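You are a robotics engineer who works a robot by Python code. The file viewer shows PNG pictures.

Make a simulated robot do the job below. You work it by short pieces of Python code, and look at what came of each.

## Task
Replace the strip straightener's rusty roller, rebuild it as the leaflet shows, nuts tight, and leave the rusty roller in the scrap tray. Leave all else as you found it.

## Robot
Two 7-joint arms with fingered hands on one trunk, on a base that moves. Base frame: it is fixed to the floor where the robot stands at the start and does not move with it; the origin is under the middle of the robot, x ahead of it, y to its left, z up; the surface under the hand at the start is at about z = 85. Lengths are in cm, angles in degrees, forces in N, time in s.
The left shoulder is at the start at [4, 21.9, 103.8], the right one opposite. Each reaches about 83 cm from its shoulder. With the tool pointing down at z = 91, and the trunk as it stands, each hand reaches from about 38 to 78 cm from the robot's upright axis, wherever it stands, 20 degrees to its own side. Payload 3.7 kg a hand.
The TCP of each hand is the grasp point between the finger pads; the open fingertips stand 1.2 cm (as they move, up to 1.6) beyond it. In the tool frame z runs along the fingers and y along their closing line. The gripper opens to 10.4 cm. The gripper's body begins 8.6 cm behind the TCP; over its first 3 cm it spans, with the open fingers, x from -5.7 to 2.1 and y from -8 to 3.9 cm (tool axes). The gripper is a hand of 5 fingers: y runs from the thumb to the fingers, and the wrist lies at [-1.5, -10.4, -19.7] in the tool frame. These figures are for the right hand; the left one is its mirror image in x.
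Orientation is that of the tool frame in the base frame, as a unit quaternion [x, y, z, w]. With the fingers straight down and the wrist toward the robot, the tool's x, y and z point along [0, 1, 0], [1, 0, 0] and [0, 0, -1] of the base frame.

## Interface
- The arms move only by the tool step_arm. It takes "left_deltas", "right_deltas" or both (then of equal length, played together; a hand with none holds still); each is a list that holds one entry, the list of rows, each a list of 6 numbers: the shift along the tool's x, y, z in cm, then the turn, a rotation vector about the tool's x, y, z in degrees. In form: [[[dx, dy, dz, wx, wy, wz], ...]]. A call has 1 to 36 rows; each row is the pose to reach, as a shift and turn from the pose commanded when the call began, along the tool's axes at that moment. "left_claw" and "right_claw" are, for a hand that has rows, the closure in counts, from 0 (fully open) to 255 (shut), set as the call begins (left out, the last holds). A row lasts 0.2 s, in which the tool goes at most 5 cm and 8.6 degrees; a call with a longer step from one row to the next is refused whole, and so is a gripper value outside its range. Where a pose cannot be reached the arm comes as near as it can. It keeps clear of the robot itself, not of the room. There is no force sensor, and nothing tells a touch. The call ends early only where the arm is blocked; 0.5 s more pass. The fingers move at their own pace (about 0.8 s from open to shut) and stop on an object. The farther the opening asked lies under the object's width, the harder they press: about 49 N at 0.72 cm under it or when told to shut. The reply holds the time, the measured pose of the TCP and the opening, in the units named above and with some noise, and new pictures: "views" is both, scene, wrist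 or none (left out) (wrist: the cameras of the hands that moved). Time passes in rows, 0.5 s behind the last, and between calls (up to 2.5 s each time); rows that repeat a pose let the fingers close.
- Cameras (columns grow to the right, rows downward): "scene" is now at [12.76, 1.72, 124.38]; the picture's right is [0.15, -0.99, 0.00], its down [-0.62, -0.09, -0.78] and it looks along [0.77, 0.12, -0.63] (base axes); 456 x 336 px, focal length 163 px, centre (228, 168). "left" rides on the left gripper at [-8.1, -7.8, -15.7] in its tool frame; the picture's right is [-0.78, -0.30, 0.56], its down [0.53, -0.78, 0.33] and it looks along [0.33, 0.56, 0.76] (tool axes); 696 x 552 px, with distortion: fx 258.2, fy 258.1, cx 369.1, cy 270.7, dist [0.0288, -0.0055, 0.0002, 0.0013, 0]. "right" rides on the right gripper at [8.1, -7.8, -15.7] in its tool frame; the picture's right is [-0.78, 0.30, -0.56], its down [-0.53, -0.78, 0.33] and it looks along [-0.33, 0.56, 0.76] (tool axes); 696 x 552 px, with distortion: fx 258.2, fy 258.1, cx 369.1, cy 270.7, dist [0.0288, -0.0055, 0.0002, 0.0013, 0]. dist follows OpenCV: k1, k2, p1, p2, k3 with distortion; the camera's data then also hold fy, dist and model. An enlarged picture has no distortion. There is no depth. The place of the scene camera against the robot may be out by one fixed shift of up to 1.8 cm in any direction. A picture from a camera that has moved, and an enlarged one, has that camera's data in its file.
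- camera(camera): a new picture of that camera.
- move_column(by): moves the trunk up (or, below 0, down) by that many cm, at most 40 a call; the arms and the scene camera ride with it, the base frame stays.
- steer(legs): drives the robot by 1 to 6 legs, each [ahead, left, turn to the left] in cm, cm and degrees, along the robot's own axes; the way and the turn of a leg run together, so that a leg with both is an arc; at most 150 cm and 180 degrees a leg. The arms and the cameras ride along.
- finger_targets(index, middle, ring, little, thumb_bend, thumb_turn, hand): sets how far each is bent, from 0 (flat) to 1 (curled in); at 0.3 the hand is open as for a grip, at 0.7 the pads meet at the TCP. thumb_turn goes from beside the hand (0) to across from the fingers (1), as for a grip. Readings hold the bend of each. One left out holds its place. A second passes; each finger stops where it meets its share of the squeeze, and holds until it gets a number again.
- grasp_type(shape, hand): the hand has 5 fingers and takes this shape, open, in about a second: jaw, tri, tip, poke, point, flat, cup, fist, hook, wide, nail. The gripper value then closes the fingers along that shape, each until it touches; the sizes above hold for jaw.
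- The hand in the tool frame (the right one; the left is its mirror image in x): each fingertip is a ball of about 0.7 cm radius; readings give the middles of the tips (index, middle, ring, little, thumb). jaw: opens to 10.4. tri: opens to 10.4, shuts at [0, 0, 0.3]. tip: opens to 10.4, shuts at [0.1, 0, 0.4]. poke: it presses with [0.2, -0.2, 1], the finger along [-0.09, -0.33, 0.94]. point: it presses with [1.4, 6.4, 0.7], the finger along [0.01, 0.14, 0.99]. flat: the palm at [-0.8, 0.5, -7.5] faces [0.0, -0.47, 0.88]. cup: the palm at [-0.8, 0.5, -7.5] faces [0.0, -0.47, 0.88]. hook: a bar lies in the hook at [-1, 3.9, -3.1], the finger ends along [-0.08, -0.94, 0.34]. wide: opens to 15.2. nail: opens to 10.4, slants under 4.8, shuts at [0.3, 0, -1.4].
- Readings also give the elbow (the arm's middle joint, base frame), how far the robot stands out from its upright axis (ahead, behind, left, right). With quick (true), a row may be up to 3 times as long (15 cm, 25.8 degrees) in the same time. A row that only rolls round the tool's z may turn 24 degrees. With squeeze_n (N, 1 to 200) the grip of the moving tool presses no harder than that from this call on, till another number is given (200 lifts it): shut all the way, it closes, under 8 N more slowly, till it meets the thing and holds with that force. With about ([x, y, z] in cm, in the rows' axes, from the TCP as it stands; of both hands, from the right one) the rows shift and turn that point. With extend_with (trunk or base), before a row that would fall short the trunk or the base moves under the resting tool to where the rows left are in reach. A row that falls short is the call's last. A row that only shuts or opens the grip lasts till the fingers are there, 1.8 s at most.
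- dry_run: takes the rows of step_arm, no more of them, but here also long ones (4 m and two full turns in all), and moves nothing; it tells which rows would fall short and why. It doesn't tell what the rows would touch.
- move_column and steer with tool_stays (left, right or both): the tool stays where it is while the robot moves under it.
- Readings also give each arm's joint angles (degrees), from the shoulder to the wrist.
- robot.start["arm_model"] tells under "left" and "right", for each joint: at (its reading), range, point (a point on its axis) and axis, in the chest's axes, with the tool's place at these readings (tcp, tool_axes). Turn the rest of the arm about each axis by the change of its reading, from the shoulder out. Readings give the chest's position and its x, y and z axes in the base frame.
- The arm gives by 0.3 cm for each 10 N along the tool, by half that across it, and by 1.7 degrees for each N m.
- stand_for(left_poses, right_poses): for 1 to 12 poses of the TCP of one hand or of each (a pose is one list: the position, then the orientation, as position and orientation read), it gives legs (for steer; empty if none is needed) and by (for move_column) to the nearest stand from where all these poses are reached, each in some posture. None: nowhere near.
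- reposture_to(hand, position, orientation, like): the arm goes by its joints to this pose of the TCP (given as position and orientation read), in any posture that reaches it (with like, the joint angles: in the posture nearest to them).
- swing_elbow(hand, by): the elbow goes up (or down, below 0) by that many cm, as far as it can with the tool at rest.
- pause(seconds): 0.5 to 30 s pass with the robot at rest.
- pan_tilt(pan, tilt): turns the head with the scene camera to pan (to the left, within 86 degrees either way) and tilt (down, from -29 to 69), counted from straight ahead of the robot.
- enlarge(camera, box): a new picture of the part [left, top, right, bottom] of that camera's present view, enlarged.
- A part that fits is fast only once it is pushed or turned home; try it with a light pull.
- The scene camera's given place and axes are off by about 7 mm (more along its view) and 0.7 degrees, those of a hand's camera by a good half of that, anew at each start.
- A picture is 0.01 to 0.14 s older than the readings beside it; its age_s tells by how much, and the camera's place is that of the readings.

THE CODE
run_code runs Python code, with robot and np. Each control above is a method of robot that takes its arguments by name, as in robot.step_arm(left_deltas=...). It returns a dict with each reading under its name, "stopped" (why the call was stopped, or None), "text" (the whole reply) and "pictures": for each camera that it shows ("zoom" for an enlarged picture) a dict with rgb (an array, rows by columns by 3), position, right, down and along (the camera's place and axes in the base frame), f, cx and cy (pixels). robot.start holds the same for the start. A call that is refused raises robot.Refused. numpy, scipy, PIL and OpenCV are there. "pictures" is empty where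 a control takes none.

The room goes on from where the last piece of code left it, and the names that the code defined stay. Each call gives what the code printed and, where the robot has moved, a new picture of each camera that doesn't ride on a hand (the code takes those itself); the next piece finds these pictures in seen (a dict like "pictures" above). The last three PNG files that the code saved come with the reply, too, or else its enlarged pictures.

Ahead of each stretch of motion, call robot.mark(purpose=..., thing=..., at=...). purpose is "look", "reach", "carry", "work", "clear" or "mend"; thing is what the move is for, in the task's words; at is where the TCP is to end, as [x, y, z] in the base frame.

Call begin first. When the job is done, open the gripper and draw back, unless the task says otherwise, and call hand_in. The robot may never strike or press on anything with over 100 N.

Request:
begin()

```text
The code runs in /workdir/runs/start0.
time_s: 0.0
left_position: [47.42, 35.26, 105.85]
left_orientation: [0.707, 0.707, -0.001, 0.001]
left_opening: 10.35
left_shape: jaw
left_bend: [0.3, 0.3, 0.3, 0.3, 0.3, 0.97]
left_fingertips: [[-0.56, 5.8, 0.26], [1.07, 5.91, 0.4], [2.83, 5.99, 0.05], [4.25, 5.7, -1.88], [0.01, -5.91, 0.26]]
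left_joint angles: [77.5, 52.6, -24.0, 100.8, 64.5, -115.3, 25.7]
left_elbow: [23.85, 46.69, 101.08]
right_position: [56.97, -15.45, 103.93]
right_orientation: [0.707, 0.707, -0.002, 0.0]
right_opening: 10.36
right_shape: jaw
right_bend: [0.3, 0.3, 0.3, 0.3, 0.3, 0.97]
right_fingertips: [[0.57, 5.8, 0.24], [-1.05, 5.82, 0.39], [-2.86, 5.85, -0.06], [-4.34, 5.76, -1.99], [0.06, -5.93, 0.23]]
right_joint angles: [81.5, 18.3, -33.0, 86.9, 39.1, -115.3, 33.5]
right_elbow: [34.34, -30.6, 101.28]
trunk travel left (down, up): [-27.5, 19.6]
robot x, y, heading: [0.04, 0.22, 0.2]
stands out: [64.6, 40.9, 54.5, 38.2]
chest position: [0.08, 0.15, 103.69]
chest axes: [[1.0, 0.0, -0.002], [0.0, 1.0, -0.001], [0.002, 0.001, 1.0]]
head pan, tilt: [8.6, 38.8]
at 0 s; pictures: scene
```

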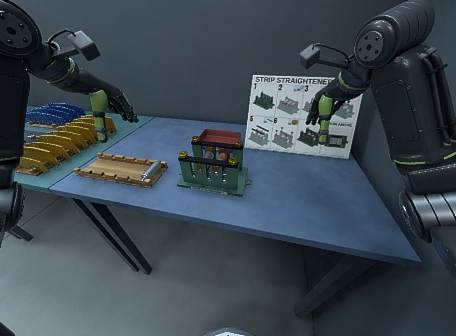

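```python
from PIL import Image
print(robot.start.keys())
print(robot.start['arm_model'])
def save(p,name,scale=1):
    im=Image.fromarray(np.asarray(p['rgb']).astype(np.uint8))
    if scale!=1: im=im.resize((int(im.width*scale),int(im.height*scale)),Image.LANCZOS)
    im.save(name)
r=robot.enlarge(camera='scene',box=[240,65,370,165]); save(r['pictures']['zoom'],'leaf.png')
print({k:v for k,v in r['pictures']['zoom'].items() if k!='rgb'}, r['pictures']['zoom']['rgb'].shape)
r=robot.enlarge(camera='scene',box=[165,120,265,205]); save(r['pictures']['zoom'],'dev.png')
r=robot.enlarge(camera='scene',box=[70,130,180,205]); save(r['pictures']['zoom'],'rack.png')
```

```text
dict_keys(['stopped', 'text', 'time_s', 'left_position', 'left_orientation', 'left_opening', 'left_shape', 'left_bend', 'left_fingertips', 'left_joint angles', 'left_elbow', 'right_position', 'right_orientation', 'right_opening', 'right_shape', 'right_bend', 'right_fingertips', 'right_joint angles', 'right_elbow', 'trunk travel left (down, up)', 'robot x, y, heading', 'stands out', 'chest position', 'chest axes', 'head pan, tilt', 'pictures', 'arm_model'])
{'left': {'at': [77.49, 52.62, -24.01, 100.8, 64.52, -115.27, 25.66], 'range': [[-66.0, 170.0], [-23.0, 147.0], [-147.0, 147.0], [2.0, 144.0], [-164.0, 164.0], [-115.0, 115.0], [-172.0, 172.0]], 'point': [[3.79, 14.95, 0.08], [3.79, 21.81, 0.09], [9.43, 29.37, -1.14], [23.62, 46.52, -2.37], [28.65, 44.31, 5.48], [36.45, 36.5, 22.05], [39.77, 36.51, 17.67]], 'axis': [[0.0, -1.0, -0.001], [0.2146, -0.001, 0.9767], [-0.593, -0.7948, 0.1294], [0.6217, -0.554, -0.5538], [-0.3917, 0.3924, -0.8322], [-0.3448, -0.9012, -0.2626], [-0.6042, -0.0009, 0.7968]], 'slides': [False, False, False, False, False, False, False], 'tcp': [46.95, 35.02, 2.36], 'tool_axes': [[-0.0002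, 1.0, 0.001], [1.0, 0.0002, 0.003], [0.003, 0.001, -1.0]]}, 'right': {'at': [81.46, 18.35, -32.98, 86.91, 39.05, -115.34, 33.53], 'range': [[-66.0, 170.0], [-23.0, 147.0], [-147.0, 147.0], [2.0, 144.0], [-164.0, 164.0], [-115.0, 115.0], [-172.0, 172.0]], 'point': [[3.79, -15.17, 0.05], [3.79, -22.02, 0.04], [12.72, -25.02, -1.28], [34.16, -30.97, -2.76], [39.21, -26.99, 4.33], [46.03, -17.07, 20.19], [49.35, -17.06, 15.81]], 'axis': [[0.0, -1.0, -0.001], [-0.1464, 0.001, -0.9892], [0.9389, -0.3146, -0.1393], [-0.1815, -0.7968, 0.5764], [0.3425, 0.4982, 0.7966], [0.4398, -0.8342, 0.3326], [0.6038, 0.0005, -0.7971]], 'slides': [False, False, False, False, False, False, False], 'tcp': [56.52, -15.55, 0.5], 'tool_axes': [[0.0006, 1.0, 0.0011], [1.0, -0.0006, 0.0025], [0.0025, 0.0011, -1.0]]}}
{'position': array([ 12.76,   1.72, 124.38]), 'right': array([ 1.491e-01, -9.888e-01,  7.000e-04]), 'down': array([-0.6213, -0.0942, -0.7779]), 'along': array([ 0.7693,  0.1155, -0.6284]), 'f': 549.1, 'cx': -30.7, 'cy': 346.1, 'age_s': 0.124} (336, 456, 3)
at 0 s; pictures: leaf.png, dev.png, rack.png
```

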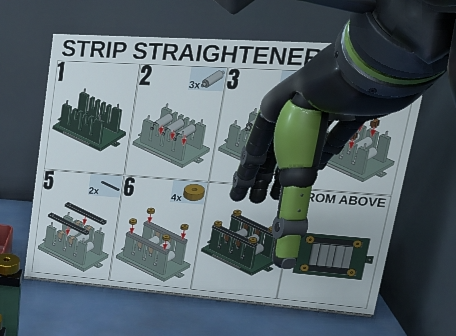

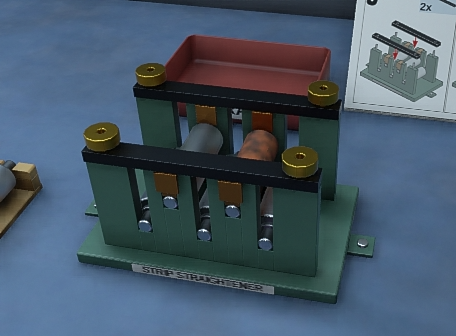

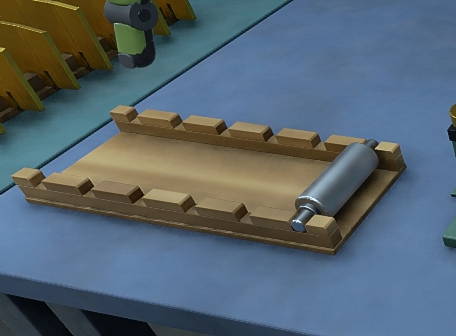

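```python
r=robot.camera(camera='right'); R0=r['pictures']['right']; save(R0,'right0.png',1.5)
print({k:v for k,v in R0.items() if k!='rgb'})
r=robot.camera(camera='left'); L0=r['pictures']['left']; save(L0,'left0.png',1.5)
print({k:v for k,v in L0.items() if k!='rgb'})
r=robot.camera(camera='scene'); S0=r['pictures']['scene']; save(S0,'scene0.png',2.5)
```

```text
{'position': array([ 49.26,  -7.21, 119.77]), 'right': array([ 0.2969, -0.7759,  0.5567]), 'down': array([-0.7769, -0.5352, -0.3316]), 'along': array([ 0.5552, -0.334 , -0.7617]), 'f': 258.2, 'cx': 369.1, 'cy': 270.7, 'fy': 258.1, 'dist': array([ 0.0288, -0.0055,  0.0002,  0.0013,  0.    ]), 'model': 'radial', 'age_s': 0.123}
{'position': array([ 39.59,  27.2 , 121.52]), 'right': array([-0.2962, -0.7767, -0.5559]), 'down': array([-0.7764,  0.5348, -0.3336]), 'along': array([ 0.5563,  0.3328, -0.7614]), 'f': 258.2, 'cx': 369.1, 'cy': 270.7, 'fy': 258.1, 'dist': array([ 0.0288, -0.0055,  0.0002,  0.0013,  0.    ]), 'model': 'radial', 'age_s': 0.13}
at 0 s; pictures: right0.png, left0.png, scene0.png
```

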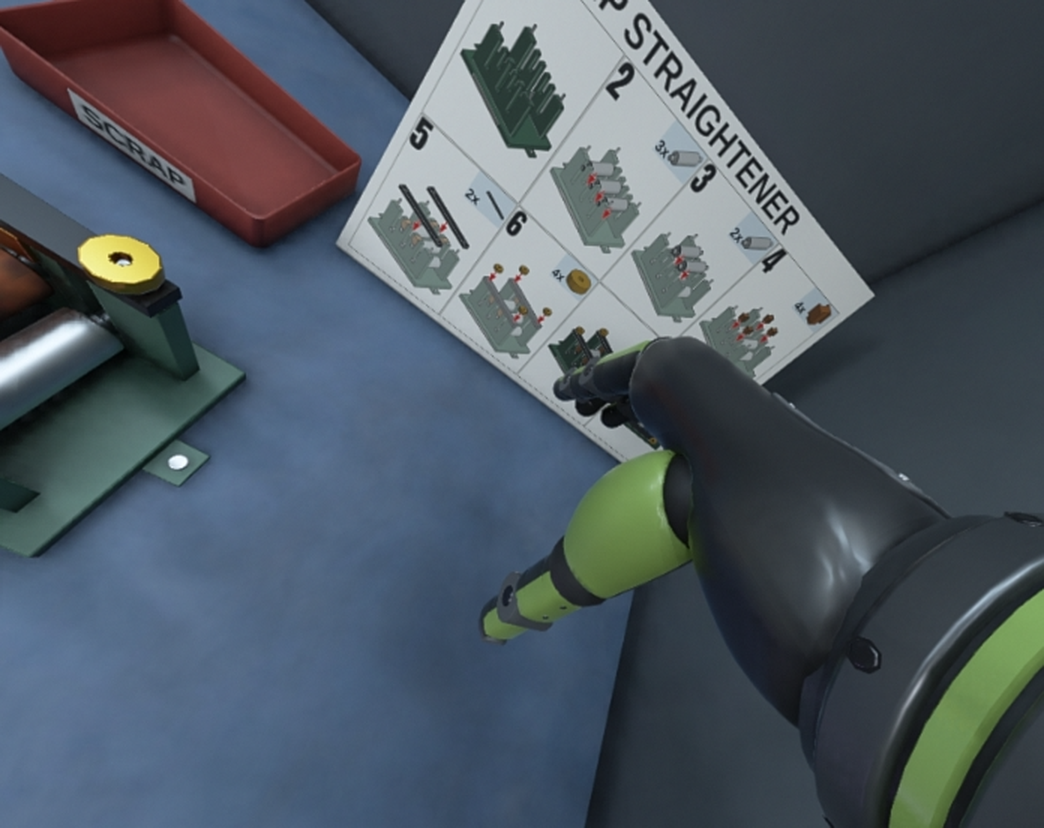

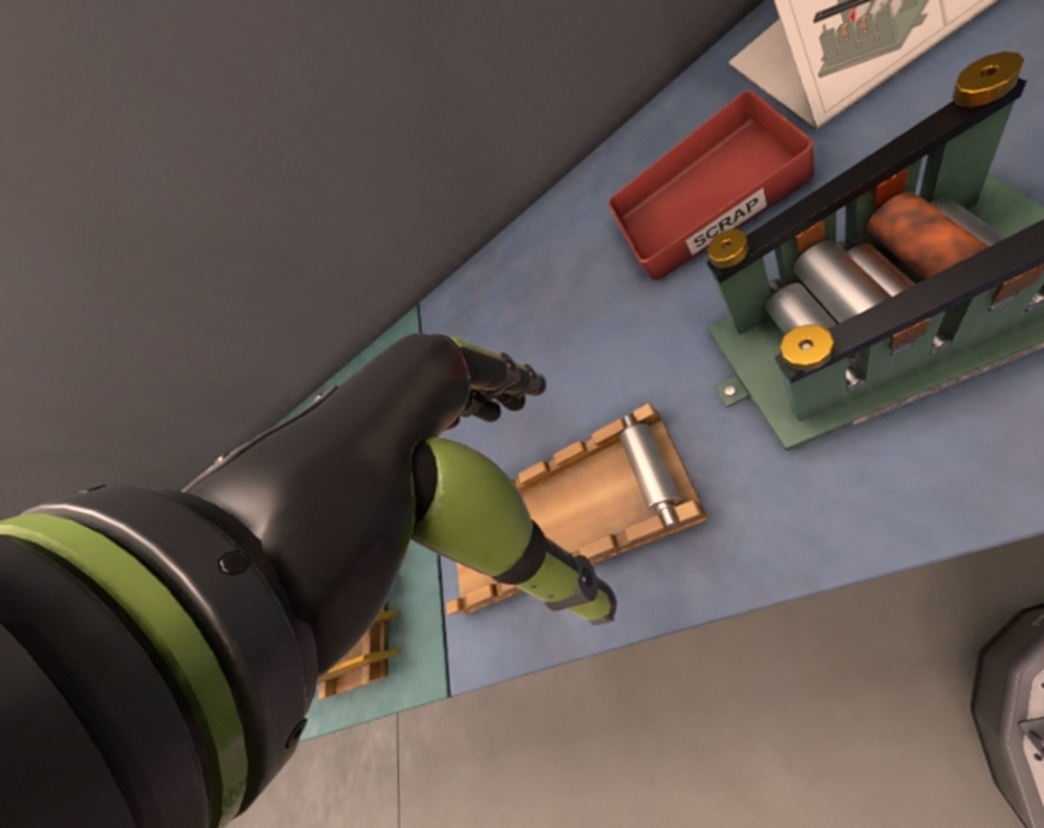

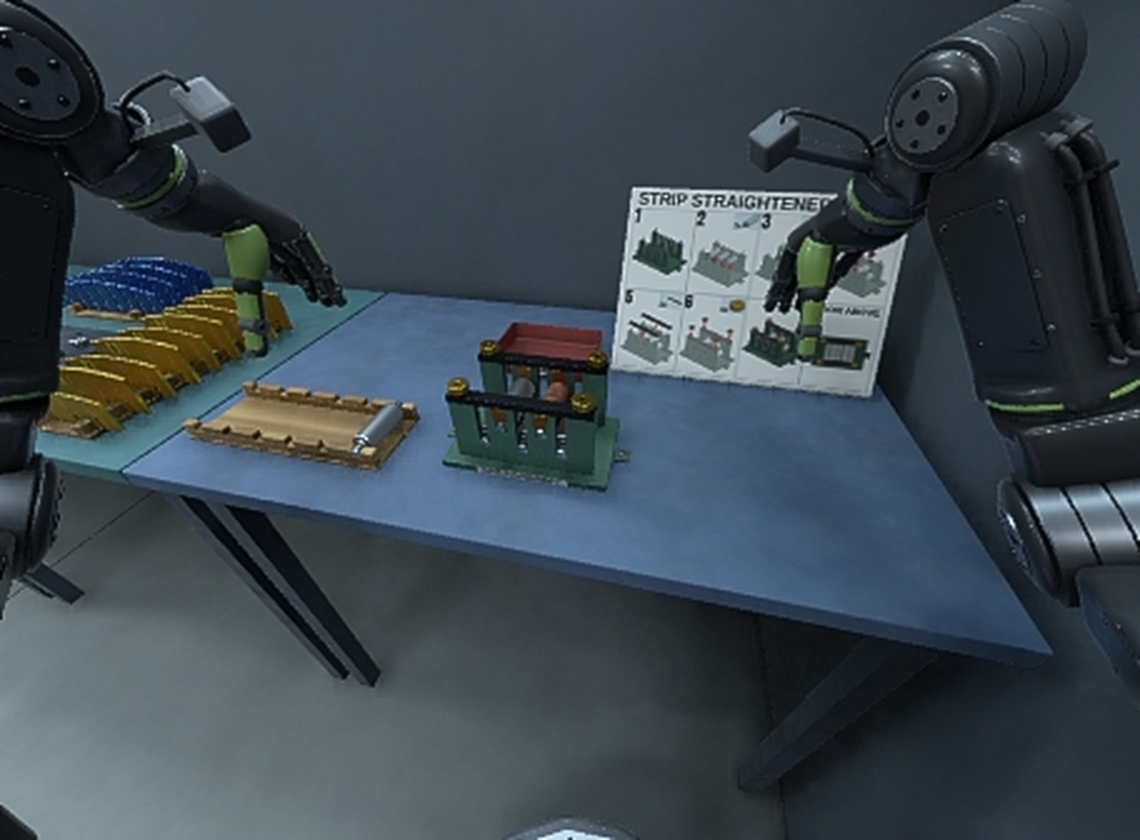

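```python
def zoom(cam,box,name=None,scale=1):
    r=robot.enlarge(camera=cam,box=[int(b) for b in box]); p=r['pictures']['zoom']
    if name: save(p,name,scale)
    return p
z=zoom('right',[290,0,470,180],'a.png',1.5); print(z['rgb'].shape)
z=zoom('right',[400,120,580,270],'b.png',1.5)
z=zoom('right',[230,100,410,250],'c.png',1.5)
```

```text
(549, 696, 3)
at 0 s; pictures: a.png, b.png, c.png
```

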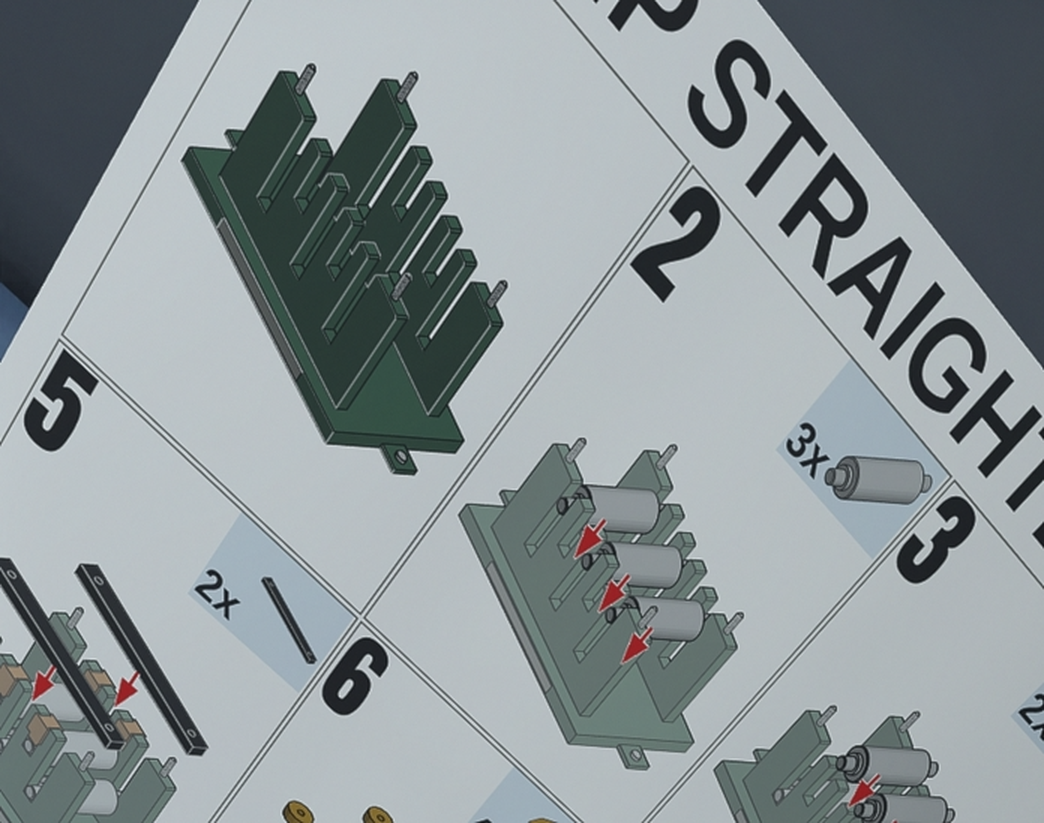

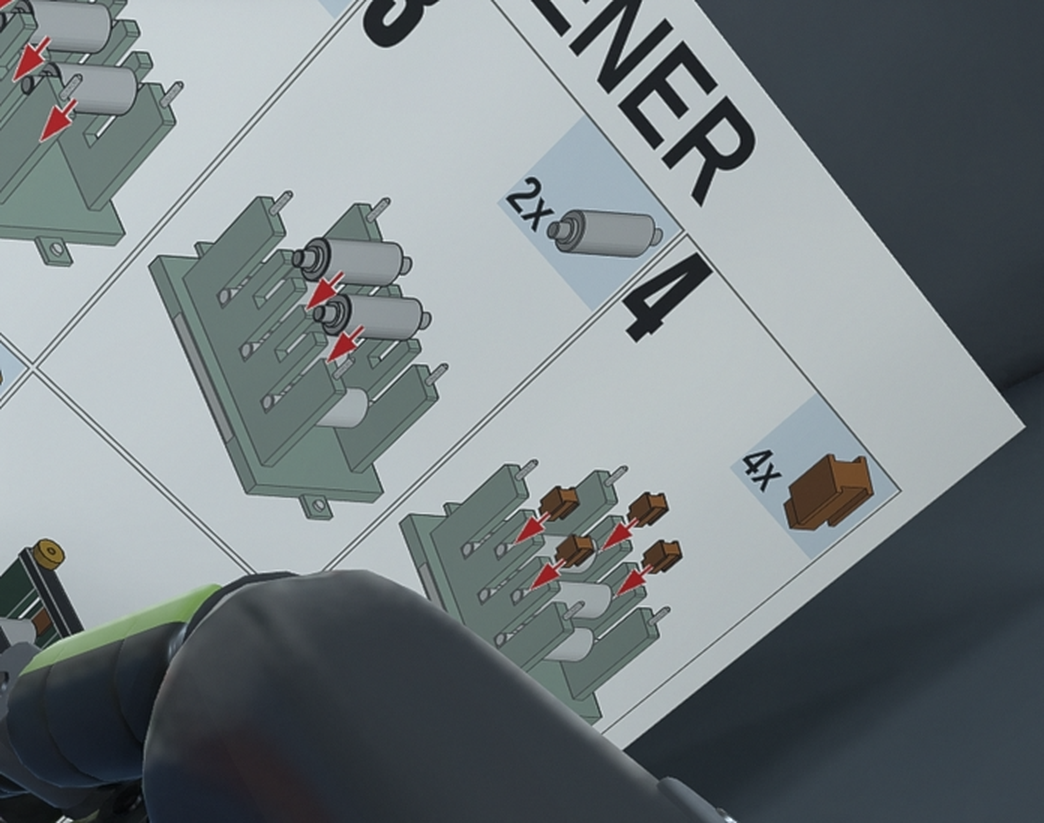

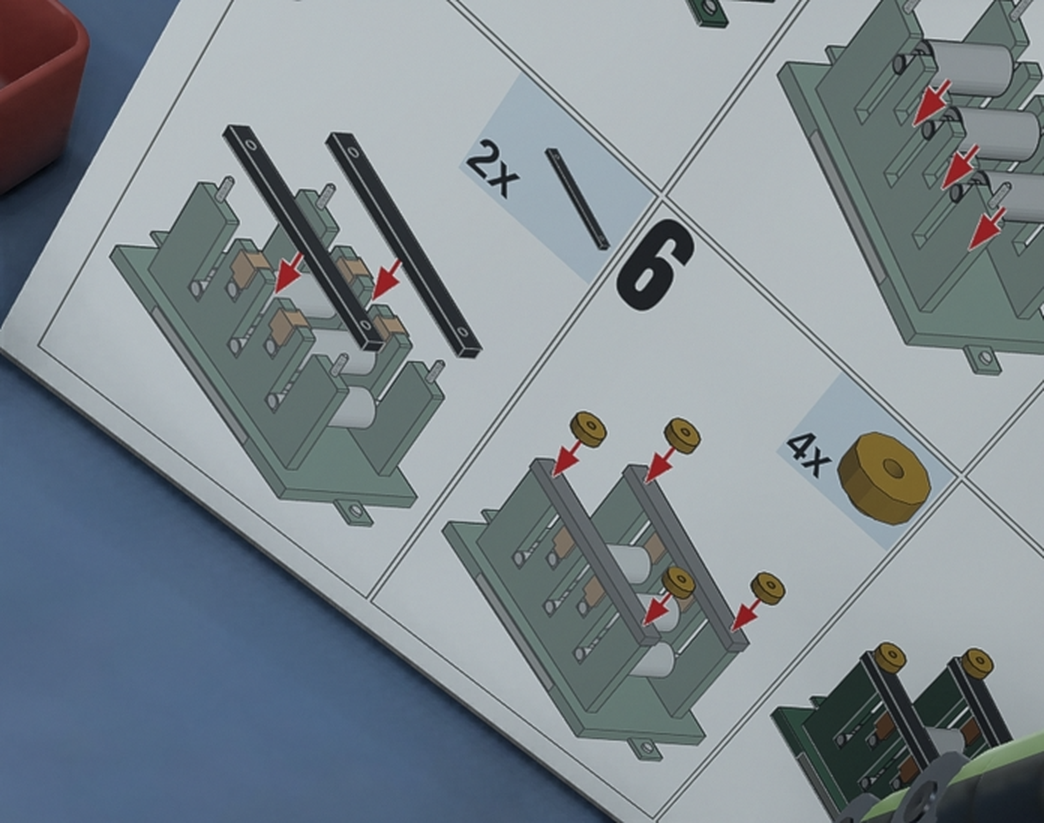

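```python
ZS=zoom('scene',[172,133,252,193],'a.png',2.3)
ZL=zoom('left',[460,20,696,310],'b.png',1.6)
ZR=zoom('right',[0,110,200,380],'c.png',1.6)
for z in (ZS,ZL,ZR): print(z['rgb'].shape,{k:v for k,v in z.items() if k!='rgb'})
```

```text
(336, 456, 3) {'position': array([ 12.76,   1.72, 124.38]), 'right': array([ 1.491e-01, -9.888e-01,  7.000e-04]), 'down': array([-0.6213, -0.0942, -0.7779]), 'along': array([ 0.7693,  0.1155, -0.6284]), 'f': 915.2, 'cx': 317.6, 'cy': 196.0, 'age_s': 0.124}
(549, 696, 3) {'position': array([ 39.59,  27.2 , 121.52]), 'right': array([-0.2962, -0.7767, -0.5559]), 'down': array([-0.7764,  0.5348, -0.3336]), 'along': array([ 0.5563,  0.3328, -0.7614]), 'f': 499.1, 'cx': 1.7, 'cy': 473.4, 'age_s': 0.13}
(549, 696, 3) {'position': array([ 49.26,  -7.21, 119.77]), 'right': array([ 0.2969, -0.7759,  0.5567]), 'down': array([-0.7769, -0.5352, -0.3316]), 'along': array([ 0.5552, -0.334 , -0.7617]), 'f': 533.3, 'cx': 741.6, 'cy': 326.3, 'age_s': 0.123}
at 0 s; pictures: a.png, b.png, c.png
```

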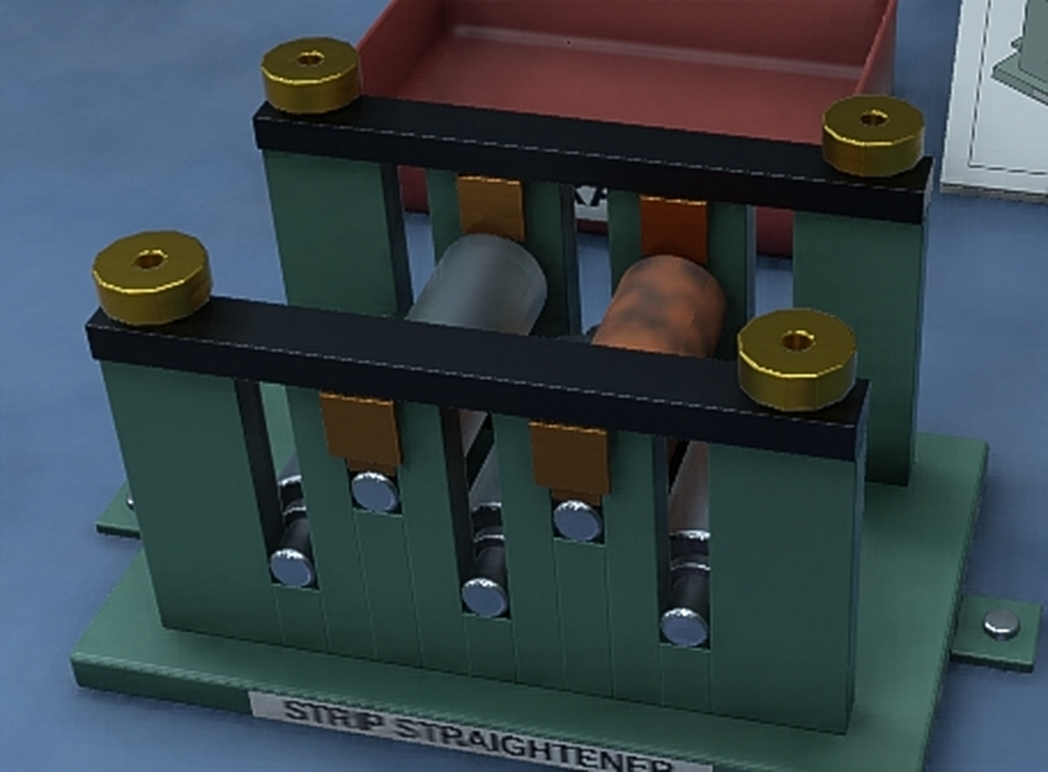

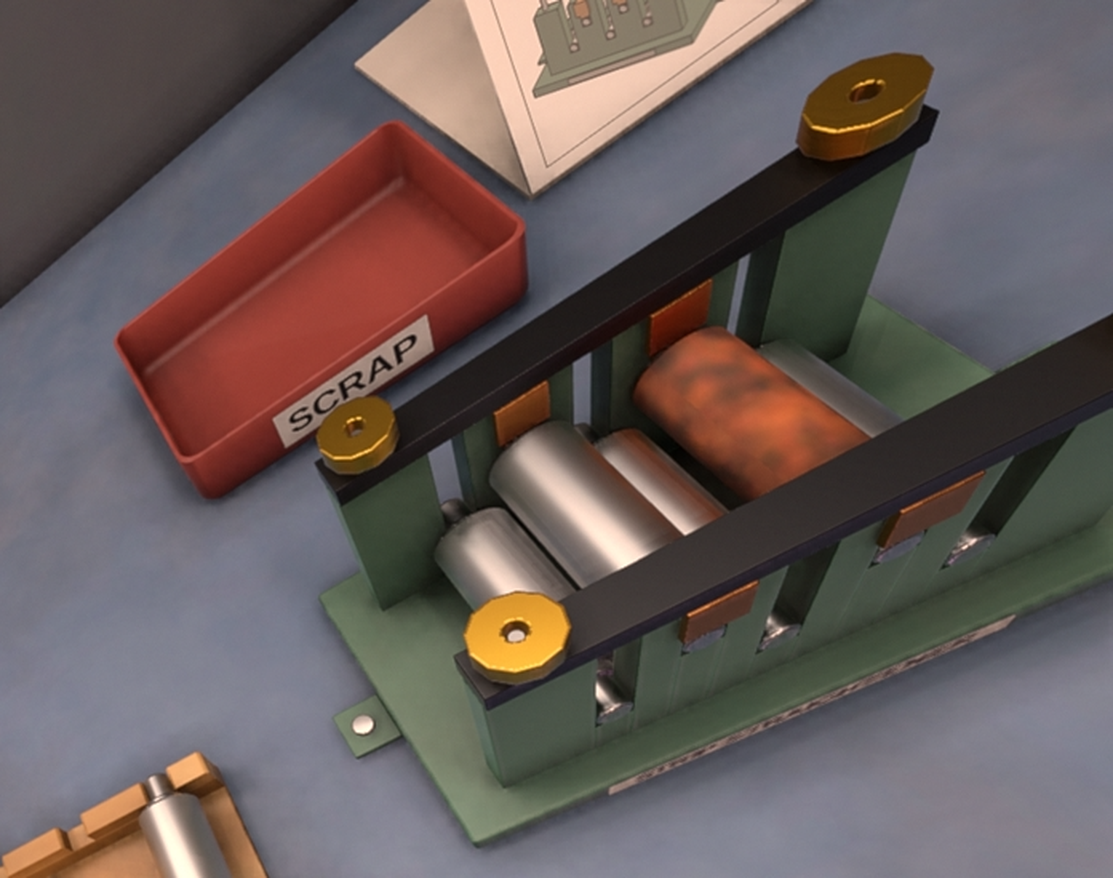

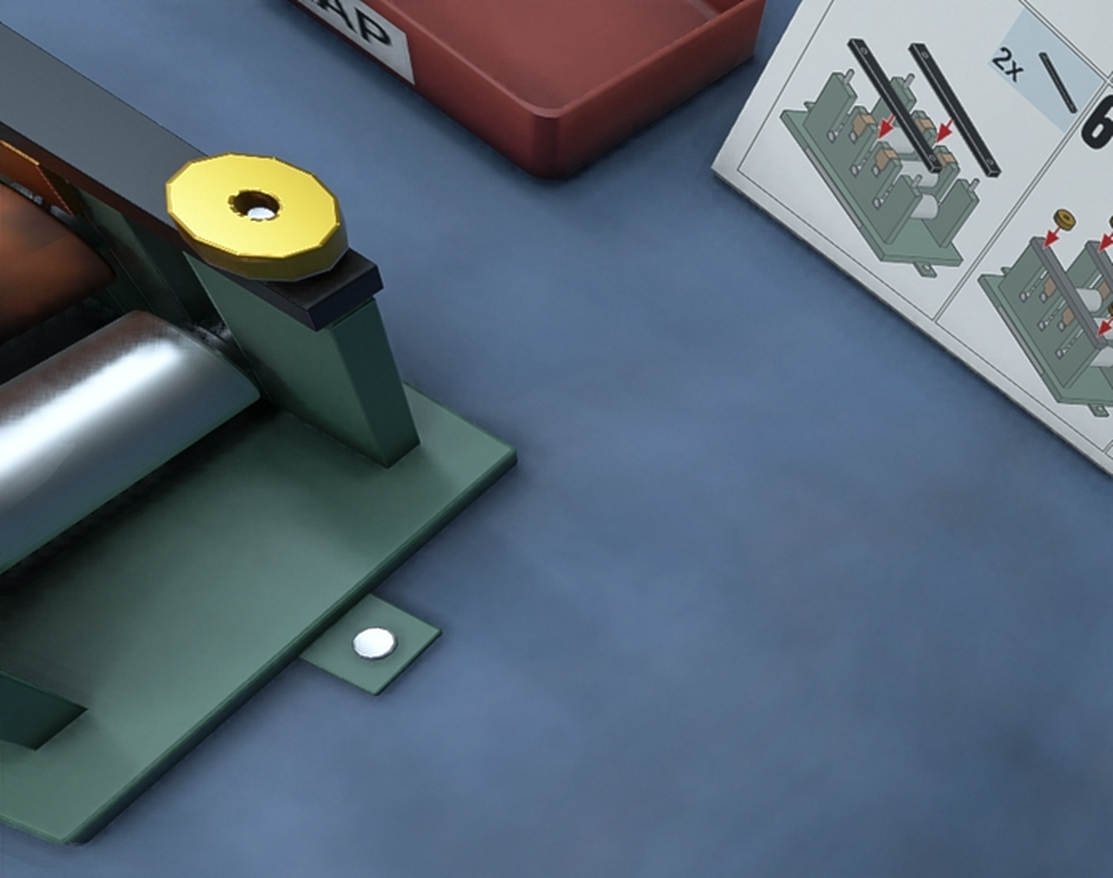

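```python
import cv2
from scipy.spatial.transform import Rotation as Rot
from scipy.optimize import least_squares
np.set_printoptions(precision=3,suppress=True,linewidth=150)
def ray(p,u,v,s=1):
    u=(u+0.5)/s-0.5; v=(v+0.5)/s-0.5
    if 'dist' in p and p.get('dist') is not None:
        K=np.array([[p['f'],0,p['cx']],[0,p.get('fy',p['f']),p['cy']],[0,0,1]])
        x,y=cv2.undistortPoints(np.array([[[u,v]]],float),K,np.array(p['dist']))[0,0]
    else:
        x=(u-p['cx'])/p['f']; y=(v-p['cy'])/p['f']
    d=x*np.array(p['right'])+y*np.array(p['down'])+np.array(p['along'])
    return np.array(p['position'],float), d/np.linalg.norm(d)
def tri(rays):
    A=np.zeros((3,3));b=np.zeros(3)
    for o,d in rays:
        M=np.eye(3)-np.outer(d,d);A+=M;b+=M@o
    X=np.linalg.solve(A,b)
    return X,[round(float(np.linalg.norm(np.cross(X-o,d))),2) for o,d in rays]
def onz(r,z):
    o,d=r; return o+d*(z-o[2])/d[2]
print('FL',tri([ray(ZS,311,59,2.3),ray(ZL,356,427,1.6)]))
print('FR',tri([ray(ZS,874,118,2.3),ray(ZL,867,91,1.6),ray(ZR,254,205,1.6)]))
print('FR hands',tri([ray(ZL,867,91,1.6),ray(ZR,254,205,1.6)]))
print('NL',tri([ray(ZS,150,260,2.3),ray(ZL,515,632,1.6)]))
print('base FR',tri([ray(ZS,988,442,2.3),ray(ZL,872,297,1.6),ray(ZR,516,450,1.6)]))
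print('base NL',tri([ray(ZS,72,655,2.3),ray(ZL,478,838,1.6)]))
print('screw R',tri([ray(ZS,1001,624,2.3),ray(ZR,374,643,1.6)]))
for z in (96,97,98):
    print(z,[onz(ray(ZS,*uv,2.3),z) for uv in [(311,59),(874,118),(150,260),(797,341)]])
```

```text
FL (array([60.944, 20.491, 96.946]), [0.21, 0.21])
FR (array([59.053,  5.54 , 97.423]), [0.55, 0.47, 0.46])
FR hands (array([59.008,  5.868, 97.202]), [0.33, 0.33])
NL (array([51.03 , 21.294, 96.978]), [0.22, 0.22])
base FR (array([60.489,  1.893, 86.13 ]), [0.61, 0.49, 0.16])
base NL (array([49.307, 24.74 , 85.494]), [0.06, 0.06])
screw R (array([53.255,  0.827, 86.461]), [0.16, 0.16])
96 [array([62.967, 21.114, 96.   ]), array([62.081,  5.277, 96.   ]), array([52.679, 21.92 , 96.   ]), array([51.718,  6.043, 96.   ])]
97 [array([61.198, 20.431, 97.   ]), array([60.343,  5.152, 97.   ]), array([51.272, 21.208, 97.   ]), array([50.346,  5.891, 97.   ])]
98 [array([59.429, 19.747, 98.   ]), array([58.605,  5.026, 98.   ]), array([49.865, 20.496, 98.   ]), array([48.973,  5.738, 98.   ])]
at 0 s; pictures: none, as the robot has not moved
```

```python
for i in range(4):
    r=robot.camera(camera='left')
    print(r['text'][:1500] if i==0 else '', r.keys() if i==0 else '')
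    print(r.get('left_position'),r.get('left_orientation'),r['pictures']['left']['position'],r['pictures']['left']['along'])
def Rq(q): return Rot.from_quat(q)
def down(yaw):
    # tool pointing down, wrist toward the robot at yaw 0; yaw about base z
    return Rot.from_euler('z',yaw,degrees=True)*Rot.from_matrix(np.array([[0,1,0],[1,0,0],[0,0,-1]]).T)
def rel(p0,R0,p,R):
    return list(R0.inv().apply(np.array(p)-np.array(p0)))+list((R0.inv()*R).as_rotvec(degrees=True))
st=robot.start
p0=st['left_position'];R0_=Rq(st['left_orientation'])
rows=[rel(p0,R0_,[51,21.2,96.7],down(y)) for y in [0,30,60,90,120,150]]
d=robot.dry_run(left_deltas=[rows]); print(d['text'])
rows=[rel(p0,R0_,[51,21.2,96.7],down(-y)) for y in [0,30,60,90,120,150]]
d=robot.dry_run(left_deltas=[rows]); print(d['text']); print(d.keys())
```

```text
taken dict_keys(['stopped', 'text', 'taken', 'pictures'])
None None [ 39.59  27.2  121.52] [ 0.556  0.333 -0.761]
 
None None [ 39.59  27.2  121.52] [ 0.556  0.333 -0.761]
 
None None [ 39.59  27.2  121.52] [ 0.556  0.333 -0.761]
 
None None [ 39.59  27.2  121.52] [ 0.556  0.333 -0.761]
left hand would fall short: row 6 (row 6: joint 3, 6 at its end (1 is at the shoulder); short by 0.2 cm and 4.0 degrees; the last pose is in reach with the trunk moved by 5.0 cm; with extend_with the robot looks for a place from which the rows are in reach)
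left fingertips at the last pose, as now bent (base frame): [[46.1, 24.5, 96.4], [45.2, 23.1, 96.3], [44.3, 21.7, 96.7], [43.8, 20.2, 98.6], [56.0, 18.2, 96.5]]
every row is in reach
left fingertips at the last pose, as now bent (base frame): [[45.5, 18.7, 96.4], [46.3, 17.2, 96.3], [47.1, 15.7, 96.7], [48.1, 14.5, 98.6], [56.0, 24.1, 96.5]]
dict_keys(['stopped', 'text', 'every row is in reach', 'left fingertips at the last pose, as now bent (base frame)', 'pictures'])
at 0 s; pictures: scene
```

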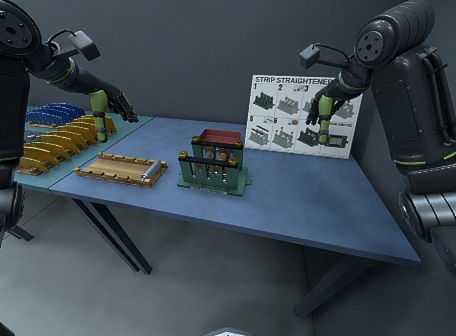

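```python
AM=robot.start['arm_model']
def fk(hand,q,chest=np.array([0.08,0.15,103.69]),cax=np.eye(3),pts=False):
    m=AM[hand]; R=np.eye(3); t=np.zeros(3); P=[];A=[]
    for i in range(7):
        a=np.array(m['axis'][i]);a/=np.linalg.norm(a);p=np.array(m['point'][i])
        P.append(chest+cax@(R@p+t));A.append(cax@(R@a))
        Ri=cv2.Rodrigues(a*np.radians(q[i]-m['at'][i]))[0]
        t=R@(p-Ri@p)+t; R=R@Ri
    pos=chest+cax@(R@np.array(m['tcp'])+t); Rt=cax@R@np.array(m['tool_axes']).T
    return (pos,Rt,np.array(P),np.array(A)) if pts else (pos,Rt)
def ik(hand,pos,Rt,q0,chest,it=60,marg=2):
    q=np.array(q0,float); lo=np.array(AM[hand]['range'])[:,0]+marg; hi=np.array(AM[hand]['range'])[:,1]-marg
    q=np.clip(q,lo,hi)
    for k in range(it):
        p,R,P,A=fk(hand,q,chest,pts=True)
        e=np.r_[pos-p,20*cv2.Rodrigues(Rt@R.T)[0].ravel()]
        if np.linalg.norm(e)<0.02: break
        J=np.vstack([np.cross(A,p-P).T,20*A.T])
        w=np.ones(7)
        for _ in range(3):
            Jw=J*w; dq=np.degrees(w*(Jw.T@np.linalg.solve(Jw@Jw.T+0.5*np.eye(6),e)))
            bad=((q<=lo+1e-6)&(dq<0))|((q>=hi-1e-6)&(dq>0))
            if not bad.any(): break
            w[bad]=0
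        s=min(1,15/max(1e-9,np.abs(dq).max())); q=np.clip(q+s*dq,lo,hi)
    return q,np.linalg.norm(e)
NUT={'NL':np.array([51.0,21.2,96.8]),'FL':np.array([61.0,20.5,96.8]),'NR':np.array([49.8,6.0,96.8]),'FR':np.array([59.6,5.4,96.8])}
for dz in (0,8,16):
  ch=np.array([0.08,0.15,103.69+dz])
  for hand in ('left','right'):
    s=''
    for n,p in NUT.items():
        y0=0
        q,e=ik(hand,p,down(y0).as_matrix(),AM[hand]['at'],ch,200)
        lim=[]
        for sg in (-1,1):
            qq=q.copy();y=y0
            while abs(y)<300:
                q2,e=ik(hand,p,down(y+sg*10).as_matrix(),qq,ch)
                if e>0.1:break
                qq=q2;y+=sg*10
            lim.append(y)
        s+=f' {n}{lim}'
    print(dz,hand,s)
```

```text
0 left  NL[-140, 130] FL[-90, 100] NR[-150, 110] FR[-100, 80]
0 right  NL[0, 90] FL[0, 0] NR[-70, 140] FR[-40, 90]
8 left  NL[-190, 140] FL[-100, 110] NR[-180, 130] FR[-100, 90]
8 right  NL[0, 100] FL[0, 0] NR[-80, 150] FR[-50, 90]
16 left  NL[-200, 140] FL[-100, 110] NR[-210, 130] FR[-110, 90]
16 right  NL[0, 100] FL[0, 0] NR[-80, 150] FR[-50, 90]
at 0 s; pictures: none, as the robot has not moved
```

```python
for hand in ('left','right'):
  p0=st[hand+'_position'];R0_=Rq(st[hand+'_orientation'])
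  for n,p in NUT.items():
    for sg in (-1,1):
        rows=[rel(p0,R0_,p,down(sg*y)) for y in range(0,241,15)]
        try:
            d=robot.dry_run(**{hand+'_deltas':[rows]}); print(hand,n,sg,d['text'].split('\n')[0][:230])
        except Exception as e: print(hand,n,sg,e)
```

```text
left NL -1 left hand would fall short: row 12, 13, 14, 15 (row 12: joint 5, 6 at its end (1 is at the shoulder); short by 0.2 cm and 8.0 degrees; another posture of the arm reaches the last pose; with extend_with the robot looks for a place 
left NL 1 left hand would fall short: row 11, 12, 13, 14 (row 11: joint 3, 6 at its end (1 is at the shoulder); short by 0.2 cm and 4.0 degrees; another posture of the arm reaches the last pose; with extend_with the robot looks for a place 
left FL -1 left hand would fall short: row 8, 9, 10, 11, 12, 13, 14, 15, 16, 17 (row 8: the arm is stretched; short by 0.2 cm and 9.0 degrees; no clear posture reaches the last pose from here; it does with the base 10.0 cm ahead and 0.0 to t
left FL 1 left hand would fall short: row 9, 10, 11, 12, 13, 14, 15, 16, 17 (row 9: joint 6 at its end (1 is at the shoulder); short by 0.1 cm and 13.0 degrees; no clear posture reaches the last pose from here; it does with the base 10.0 cm
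left NR -1 left hand would fall short: row 13, 14, 15, 16 (row 13: joint 5, 6 at its end (1 is at the shoulder); short by 0.1 cm and 16.0 degrees; another posture of the arm reaches the last pose; with extend_with the robot looks for a place
left NR 1 left hand would fall short: row 10, 11, 12, 13, 14 (row 10: joint 3, 6 at its end (1 is at the shoulder); short by 0.2 cm and 8.0 degrees; another posture of the arm reaches the last pose; with extend_with the robot looks for a pl
left FR -1 left hand would fall short: row 9, 10, 11, 12, 13, 14, 15, 16, 17 (row 9: the arm is stretched; short by 0.2 cm and 16.0 degrees; no clear posture reaches the last pose from here; it does with the base 10.0 cm ahead and 0.0 to the
left FR 1 left hand would fall short: row 8, 9, 10, 11, 12, 13, 14, 15, 16, 17 (row 8: joint 2, 6 at its end (1 is at the shoulder); short by 0.1 cm and 18.0 degrees; no clear posture reaches the last pose from here; it does with the base 1
right NL -1 right hand would fall short: row 2, 3, 4, 5, 6, 7, 8, 9, 10, 11, 12, 13, 14, 15, 16, 17 (row 2: joint 2 at its end (1 is at the shoulder); short by 0.0 cm and 15.0 degrees; no clear posture reaches the last pose from here; it does
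right NL 1 right hand would fall short: row 8, 9, 10, 11, 12, 13, 14, 15, 16, 17 (row 8: joint 2 at its end (1 is at the shoulder); short by 0.1 cm and 8.0 degrees; no clear posture reaches the last pose from here; it does with the base 14.1
right FL -1 right hand would fall short: row 1, 2, 3, 4, 5, 6, 7, 8, 9, 10, 11, 12, 13, 14, 15, 16, 17 (row 1: joint 2 at its end (1 is at the shoulder); short by 4.7 cm and 0.0 degrees; no clear posture reaches the last pose from here; it do
right FL 1 right hand would fall short: row 1, 2, 3, 4, 5, 6, 7, 8, 9, 10, 11, 12, 13, 14, 15, 16, 17 (row 1: joint 2 at its end (1 is at the shoulder); short by 4.7 cm and 0.0 degrees; no clear posture reaches the last pose from here; it do
right NR -1 right hand would fall short: row 7, 8, 9, 10, 11, 12, 13, 14, 15 (row 7: the arm would meet the robot's body; short by 0.0 cm and 12.0 degrees; another posture of the arm reaches the last pose; with extend_with the robot looks for
right NR 1 right hand would fall short: row 11, 12, 13, 14, 15, 16, 17 (row 11: joint 6 at its end (1 is at the shoulder); short by 0.1 cm and 5.0 degrees; no clear posture reaches the last pose from here; it does with the base 7.1 cm ahead 
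right FR -1 right hand would fall short: row 5, 6, 7, 8, 9, 10, 11, 12, 13, 14, 15, 16, 17 (row 5: joint 2 at its end (1 is at the shoulder); short by 0.1 cm and 7.0 degrees; no clear posture reaches the last pose from here; it does with the 
right FR 1 right hand would fall short: row 8, 9, 10, 11, 12, 13, 14, 15, 16, 17 (row 8: the arm is stretched; short by 0.1 cm and 13.0 degrees; no clear posture reaches the last pose from here; it does with the base 14.1 cm ahead and 14.1 t
at 0 s; pictures: scene
```

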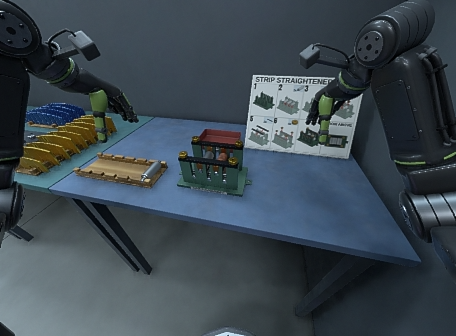

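```python
def ortho(p,z,xr,yr,res=12):
    # top view: rows = x decreasing, cols = y decreasing
    xs=np.arange(xr[1],xr[0],-1/res); ys=np.arange(yr[1],yr[0],-1/res)
    X,Y=np.meshgrid(xs,ys,indexing='ij'); P=np.stack([X,Y,np.full_like(X,z)],-1)
    uv=proj(p,P.reshape(-1,3)).reshape(X.shape+(2,)).astype(np.float32)
    return cv2.remap(np.asarray(p['rgb']).astype(np.uint8),uv[...,0],uv[...,1],cv2.INTER_CUBIC)
def proj(p,P):
    P=np.atleast_2d(np.array(P,float))-np.array(p['position'])
    zc=P@np.array(p['along']); zc=np.where(zc<0.1,0.1,zc)
    x=P@np.array(p['right'])/zc; y=P@np.array(p['down'])/zc
    if p.get('dist') is not None:
        k1,k2,p1,p2,k3=p['dist']; r2=np.minimum(x*x+y*y,6); f=1+k1*r2+k2*r2*r2
        x,y=x*f+2*p1*x*y+p2*(r2+2*x*x), y*f+p1*(r2+2*y*y)+2*p2*x*y
    return np.stack([p['f']*x+p['cx'],p.get('fy',p['f'])*y+p['cy']],-1)
def grid(im,xr,yr,res,step=5):
    im=im.copy()
    for x in np.arange(np.ceil(xr[0]/step)*step,xr[1],step):
        r=int(round((xr[1]-x)*res)); cv2.line(im,(0,r),(im.shape[1],r),(255,255,0),1); cv2.putText(im,f'{x:g}',(2,r-2),0,0.45,(255,255,255),1)
    for y in np.arange(np.ceil(yr[0]/step)*step,yr[1],step):
        c=int(round((yr[1]-y)*res)); cv2.line(im,(c,0),(c,im.shape[0]),(255,255,0),1); cv2.putText(im,f'{y:g}',(c+2,12),0,0.45,(255,255,255),1)
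    return im
xr,yr=(30,95),(-35,65)
Image.fromarray(grid(ortho(S0,85,xr,yr),xr,yr,12)).save('a.png')
Image.fromarray(grid(ortho(L0,85,xr,yr),xr,yr,12)).save('b.png')
Image.fromarray(grid(ortho(R0,85,xr,yr),xr,yr,12)).save('c.png')
```

```text
at 0 s; pictures: a.png, b.png, c.png
```

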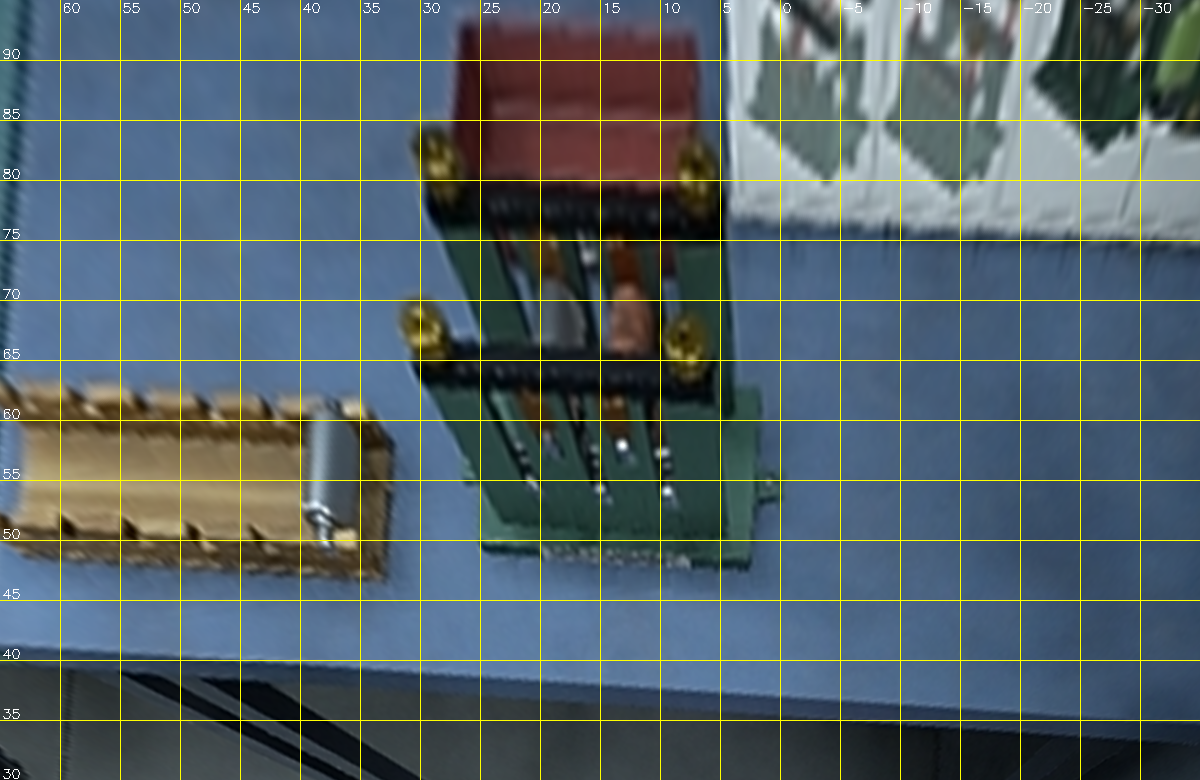

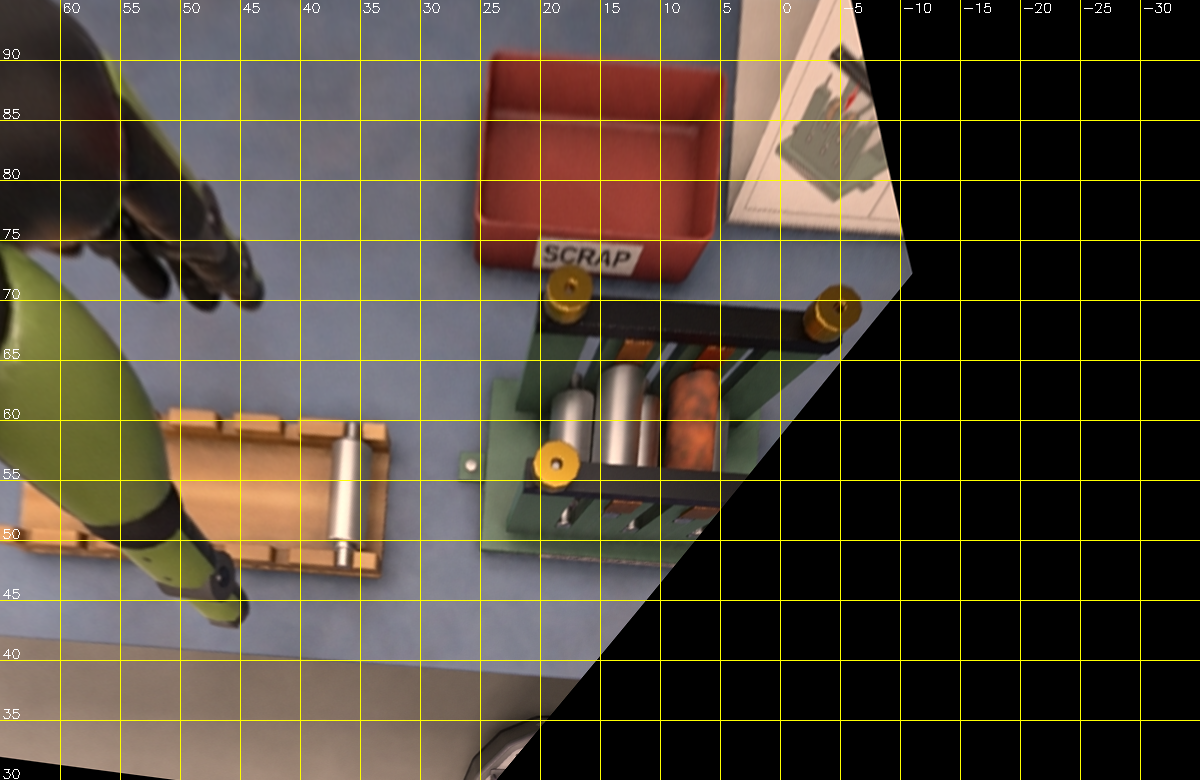

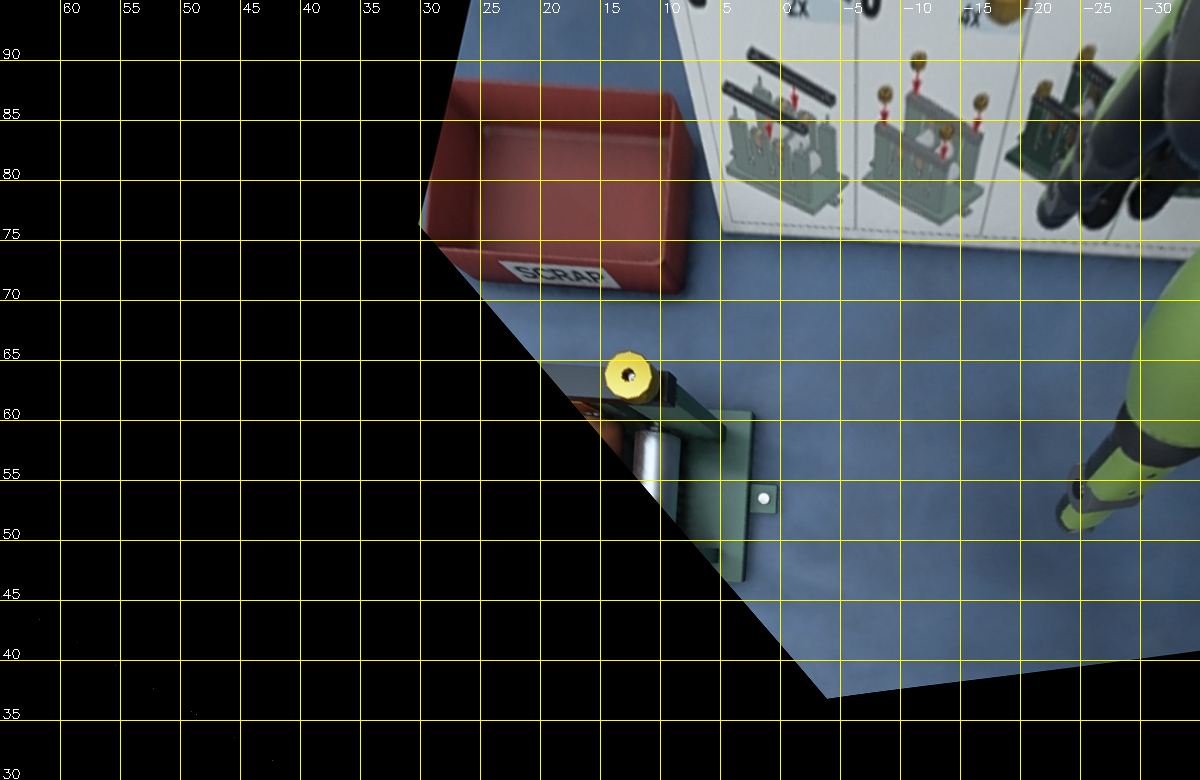

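```python
def rng(hand,p,ch,y0=0):
    q,e=ik(hand,p,down(y0).as_matrix(),AM[hand]['at'],ch,200)
    if e>0.1: return None
    lim=[]
    for sg in (-1,1):
        qq=q.copy();y=y0
        while abs(y)<260:
            q2,e=ik(hand,p,down(y+sg*10).as_matrix(),qq,ch,40)
            if e>0.1:break
            qq=q2;y+=sg*10
        lim.append(y)
    return lim
for dx,dy,dz in [(8,0,6),(8,0,12),(10,0,8),(12,0,8),(10,-4,8),(10,4,8),(6,0,8)]:
    ch=np.array([0.08+dx,0.15+dy,103.69+dz])
    s=''
    for n,p in list(NUT.items())+[('tray',np.array([78,16,87.5])),('rust',np.array([55,11,92.5])),('new',np.array([53,36,87.5])),('spot',np.array([66,35,85.8])),('front',np.array([44,20,85.8]))]:
        s+=f' {n}{rng("left",p,ch)}'
    print((dx,dy,dz),s)
```

```text
(8, 0, 6)  NL[-220, 120] FL[-150, 140] NR[-230, 120] FR[-160, 120] tray[-50, 50] rust[-220, 120] new[-190, 140] spot[-90, 130] frontNone
(8, 0, 12)  NL[-220, 120] FL[-180, 140] NR[-240, 110] FR[-170, 130] tray[-50, 50] rust[-220, 120] new[-190, 130] spot[-90, 130] front[-250, 80]
(10, 0, 8)  NL[-230, 120] FL[-190, 140] NR[-240, 120] FR[-180, 130] tray[-60, 70] rust[-230, 120] new[-200, 120] spot[-100, 150] frontNone
(12, 0, 8)  NL[-230, 110] FL[-200, 130] NR[-250, 120] FR[-210, 130] tray[-70, 80] rust[-230, 110] new[-200, 120] spot[-120, 160] frontNone
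(10, -4, 8)  NL[-220, 120] FL[-180, 140] NR[-240, 120] FR[-200, 130] tray[-60, 70] rust[-220, 120] new[-190, 140] spot[-90, 140] frontNone
(10, 4, 8)  NL[-230, 120] FL[-190, 140] NR[-240, 120] FR[-170, 120] tray[-60, 60] rust[-230, 120] new[-210, 110] spot[-110, 150] frontNone
(6, 0, 8)  NL[-210, 130] FL[-140, 140] NR[-230, 120] FR[-150, 110] tray[-30, 40] rust[-210, 130] new[-190, 140] spot[-80, 120] front[-240, 80]
at 0 s; pictures: none, as the robot has not moved
```

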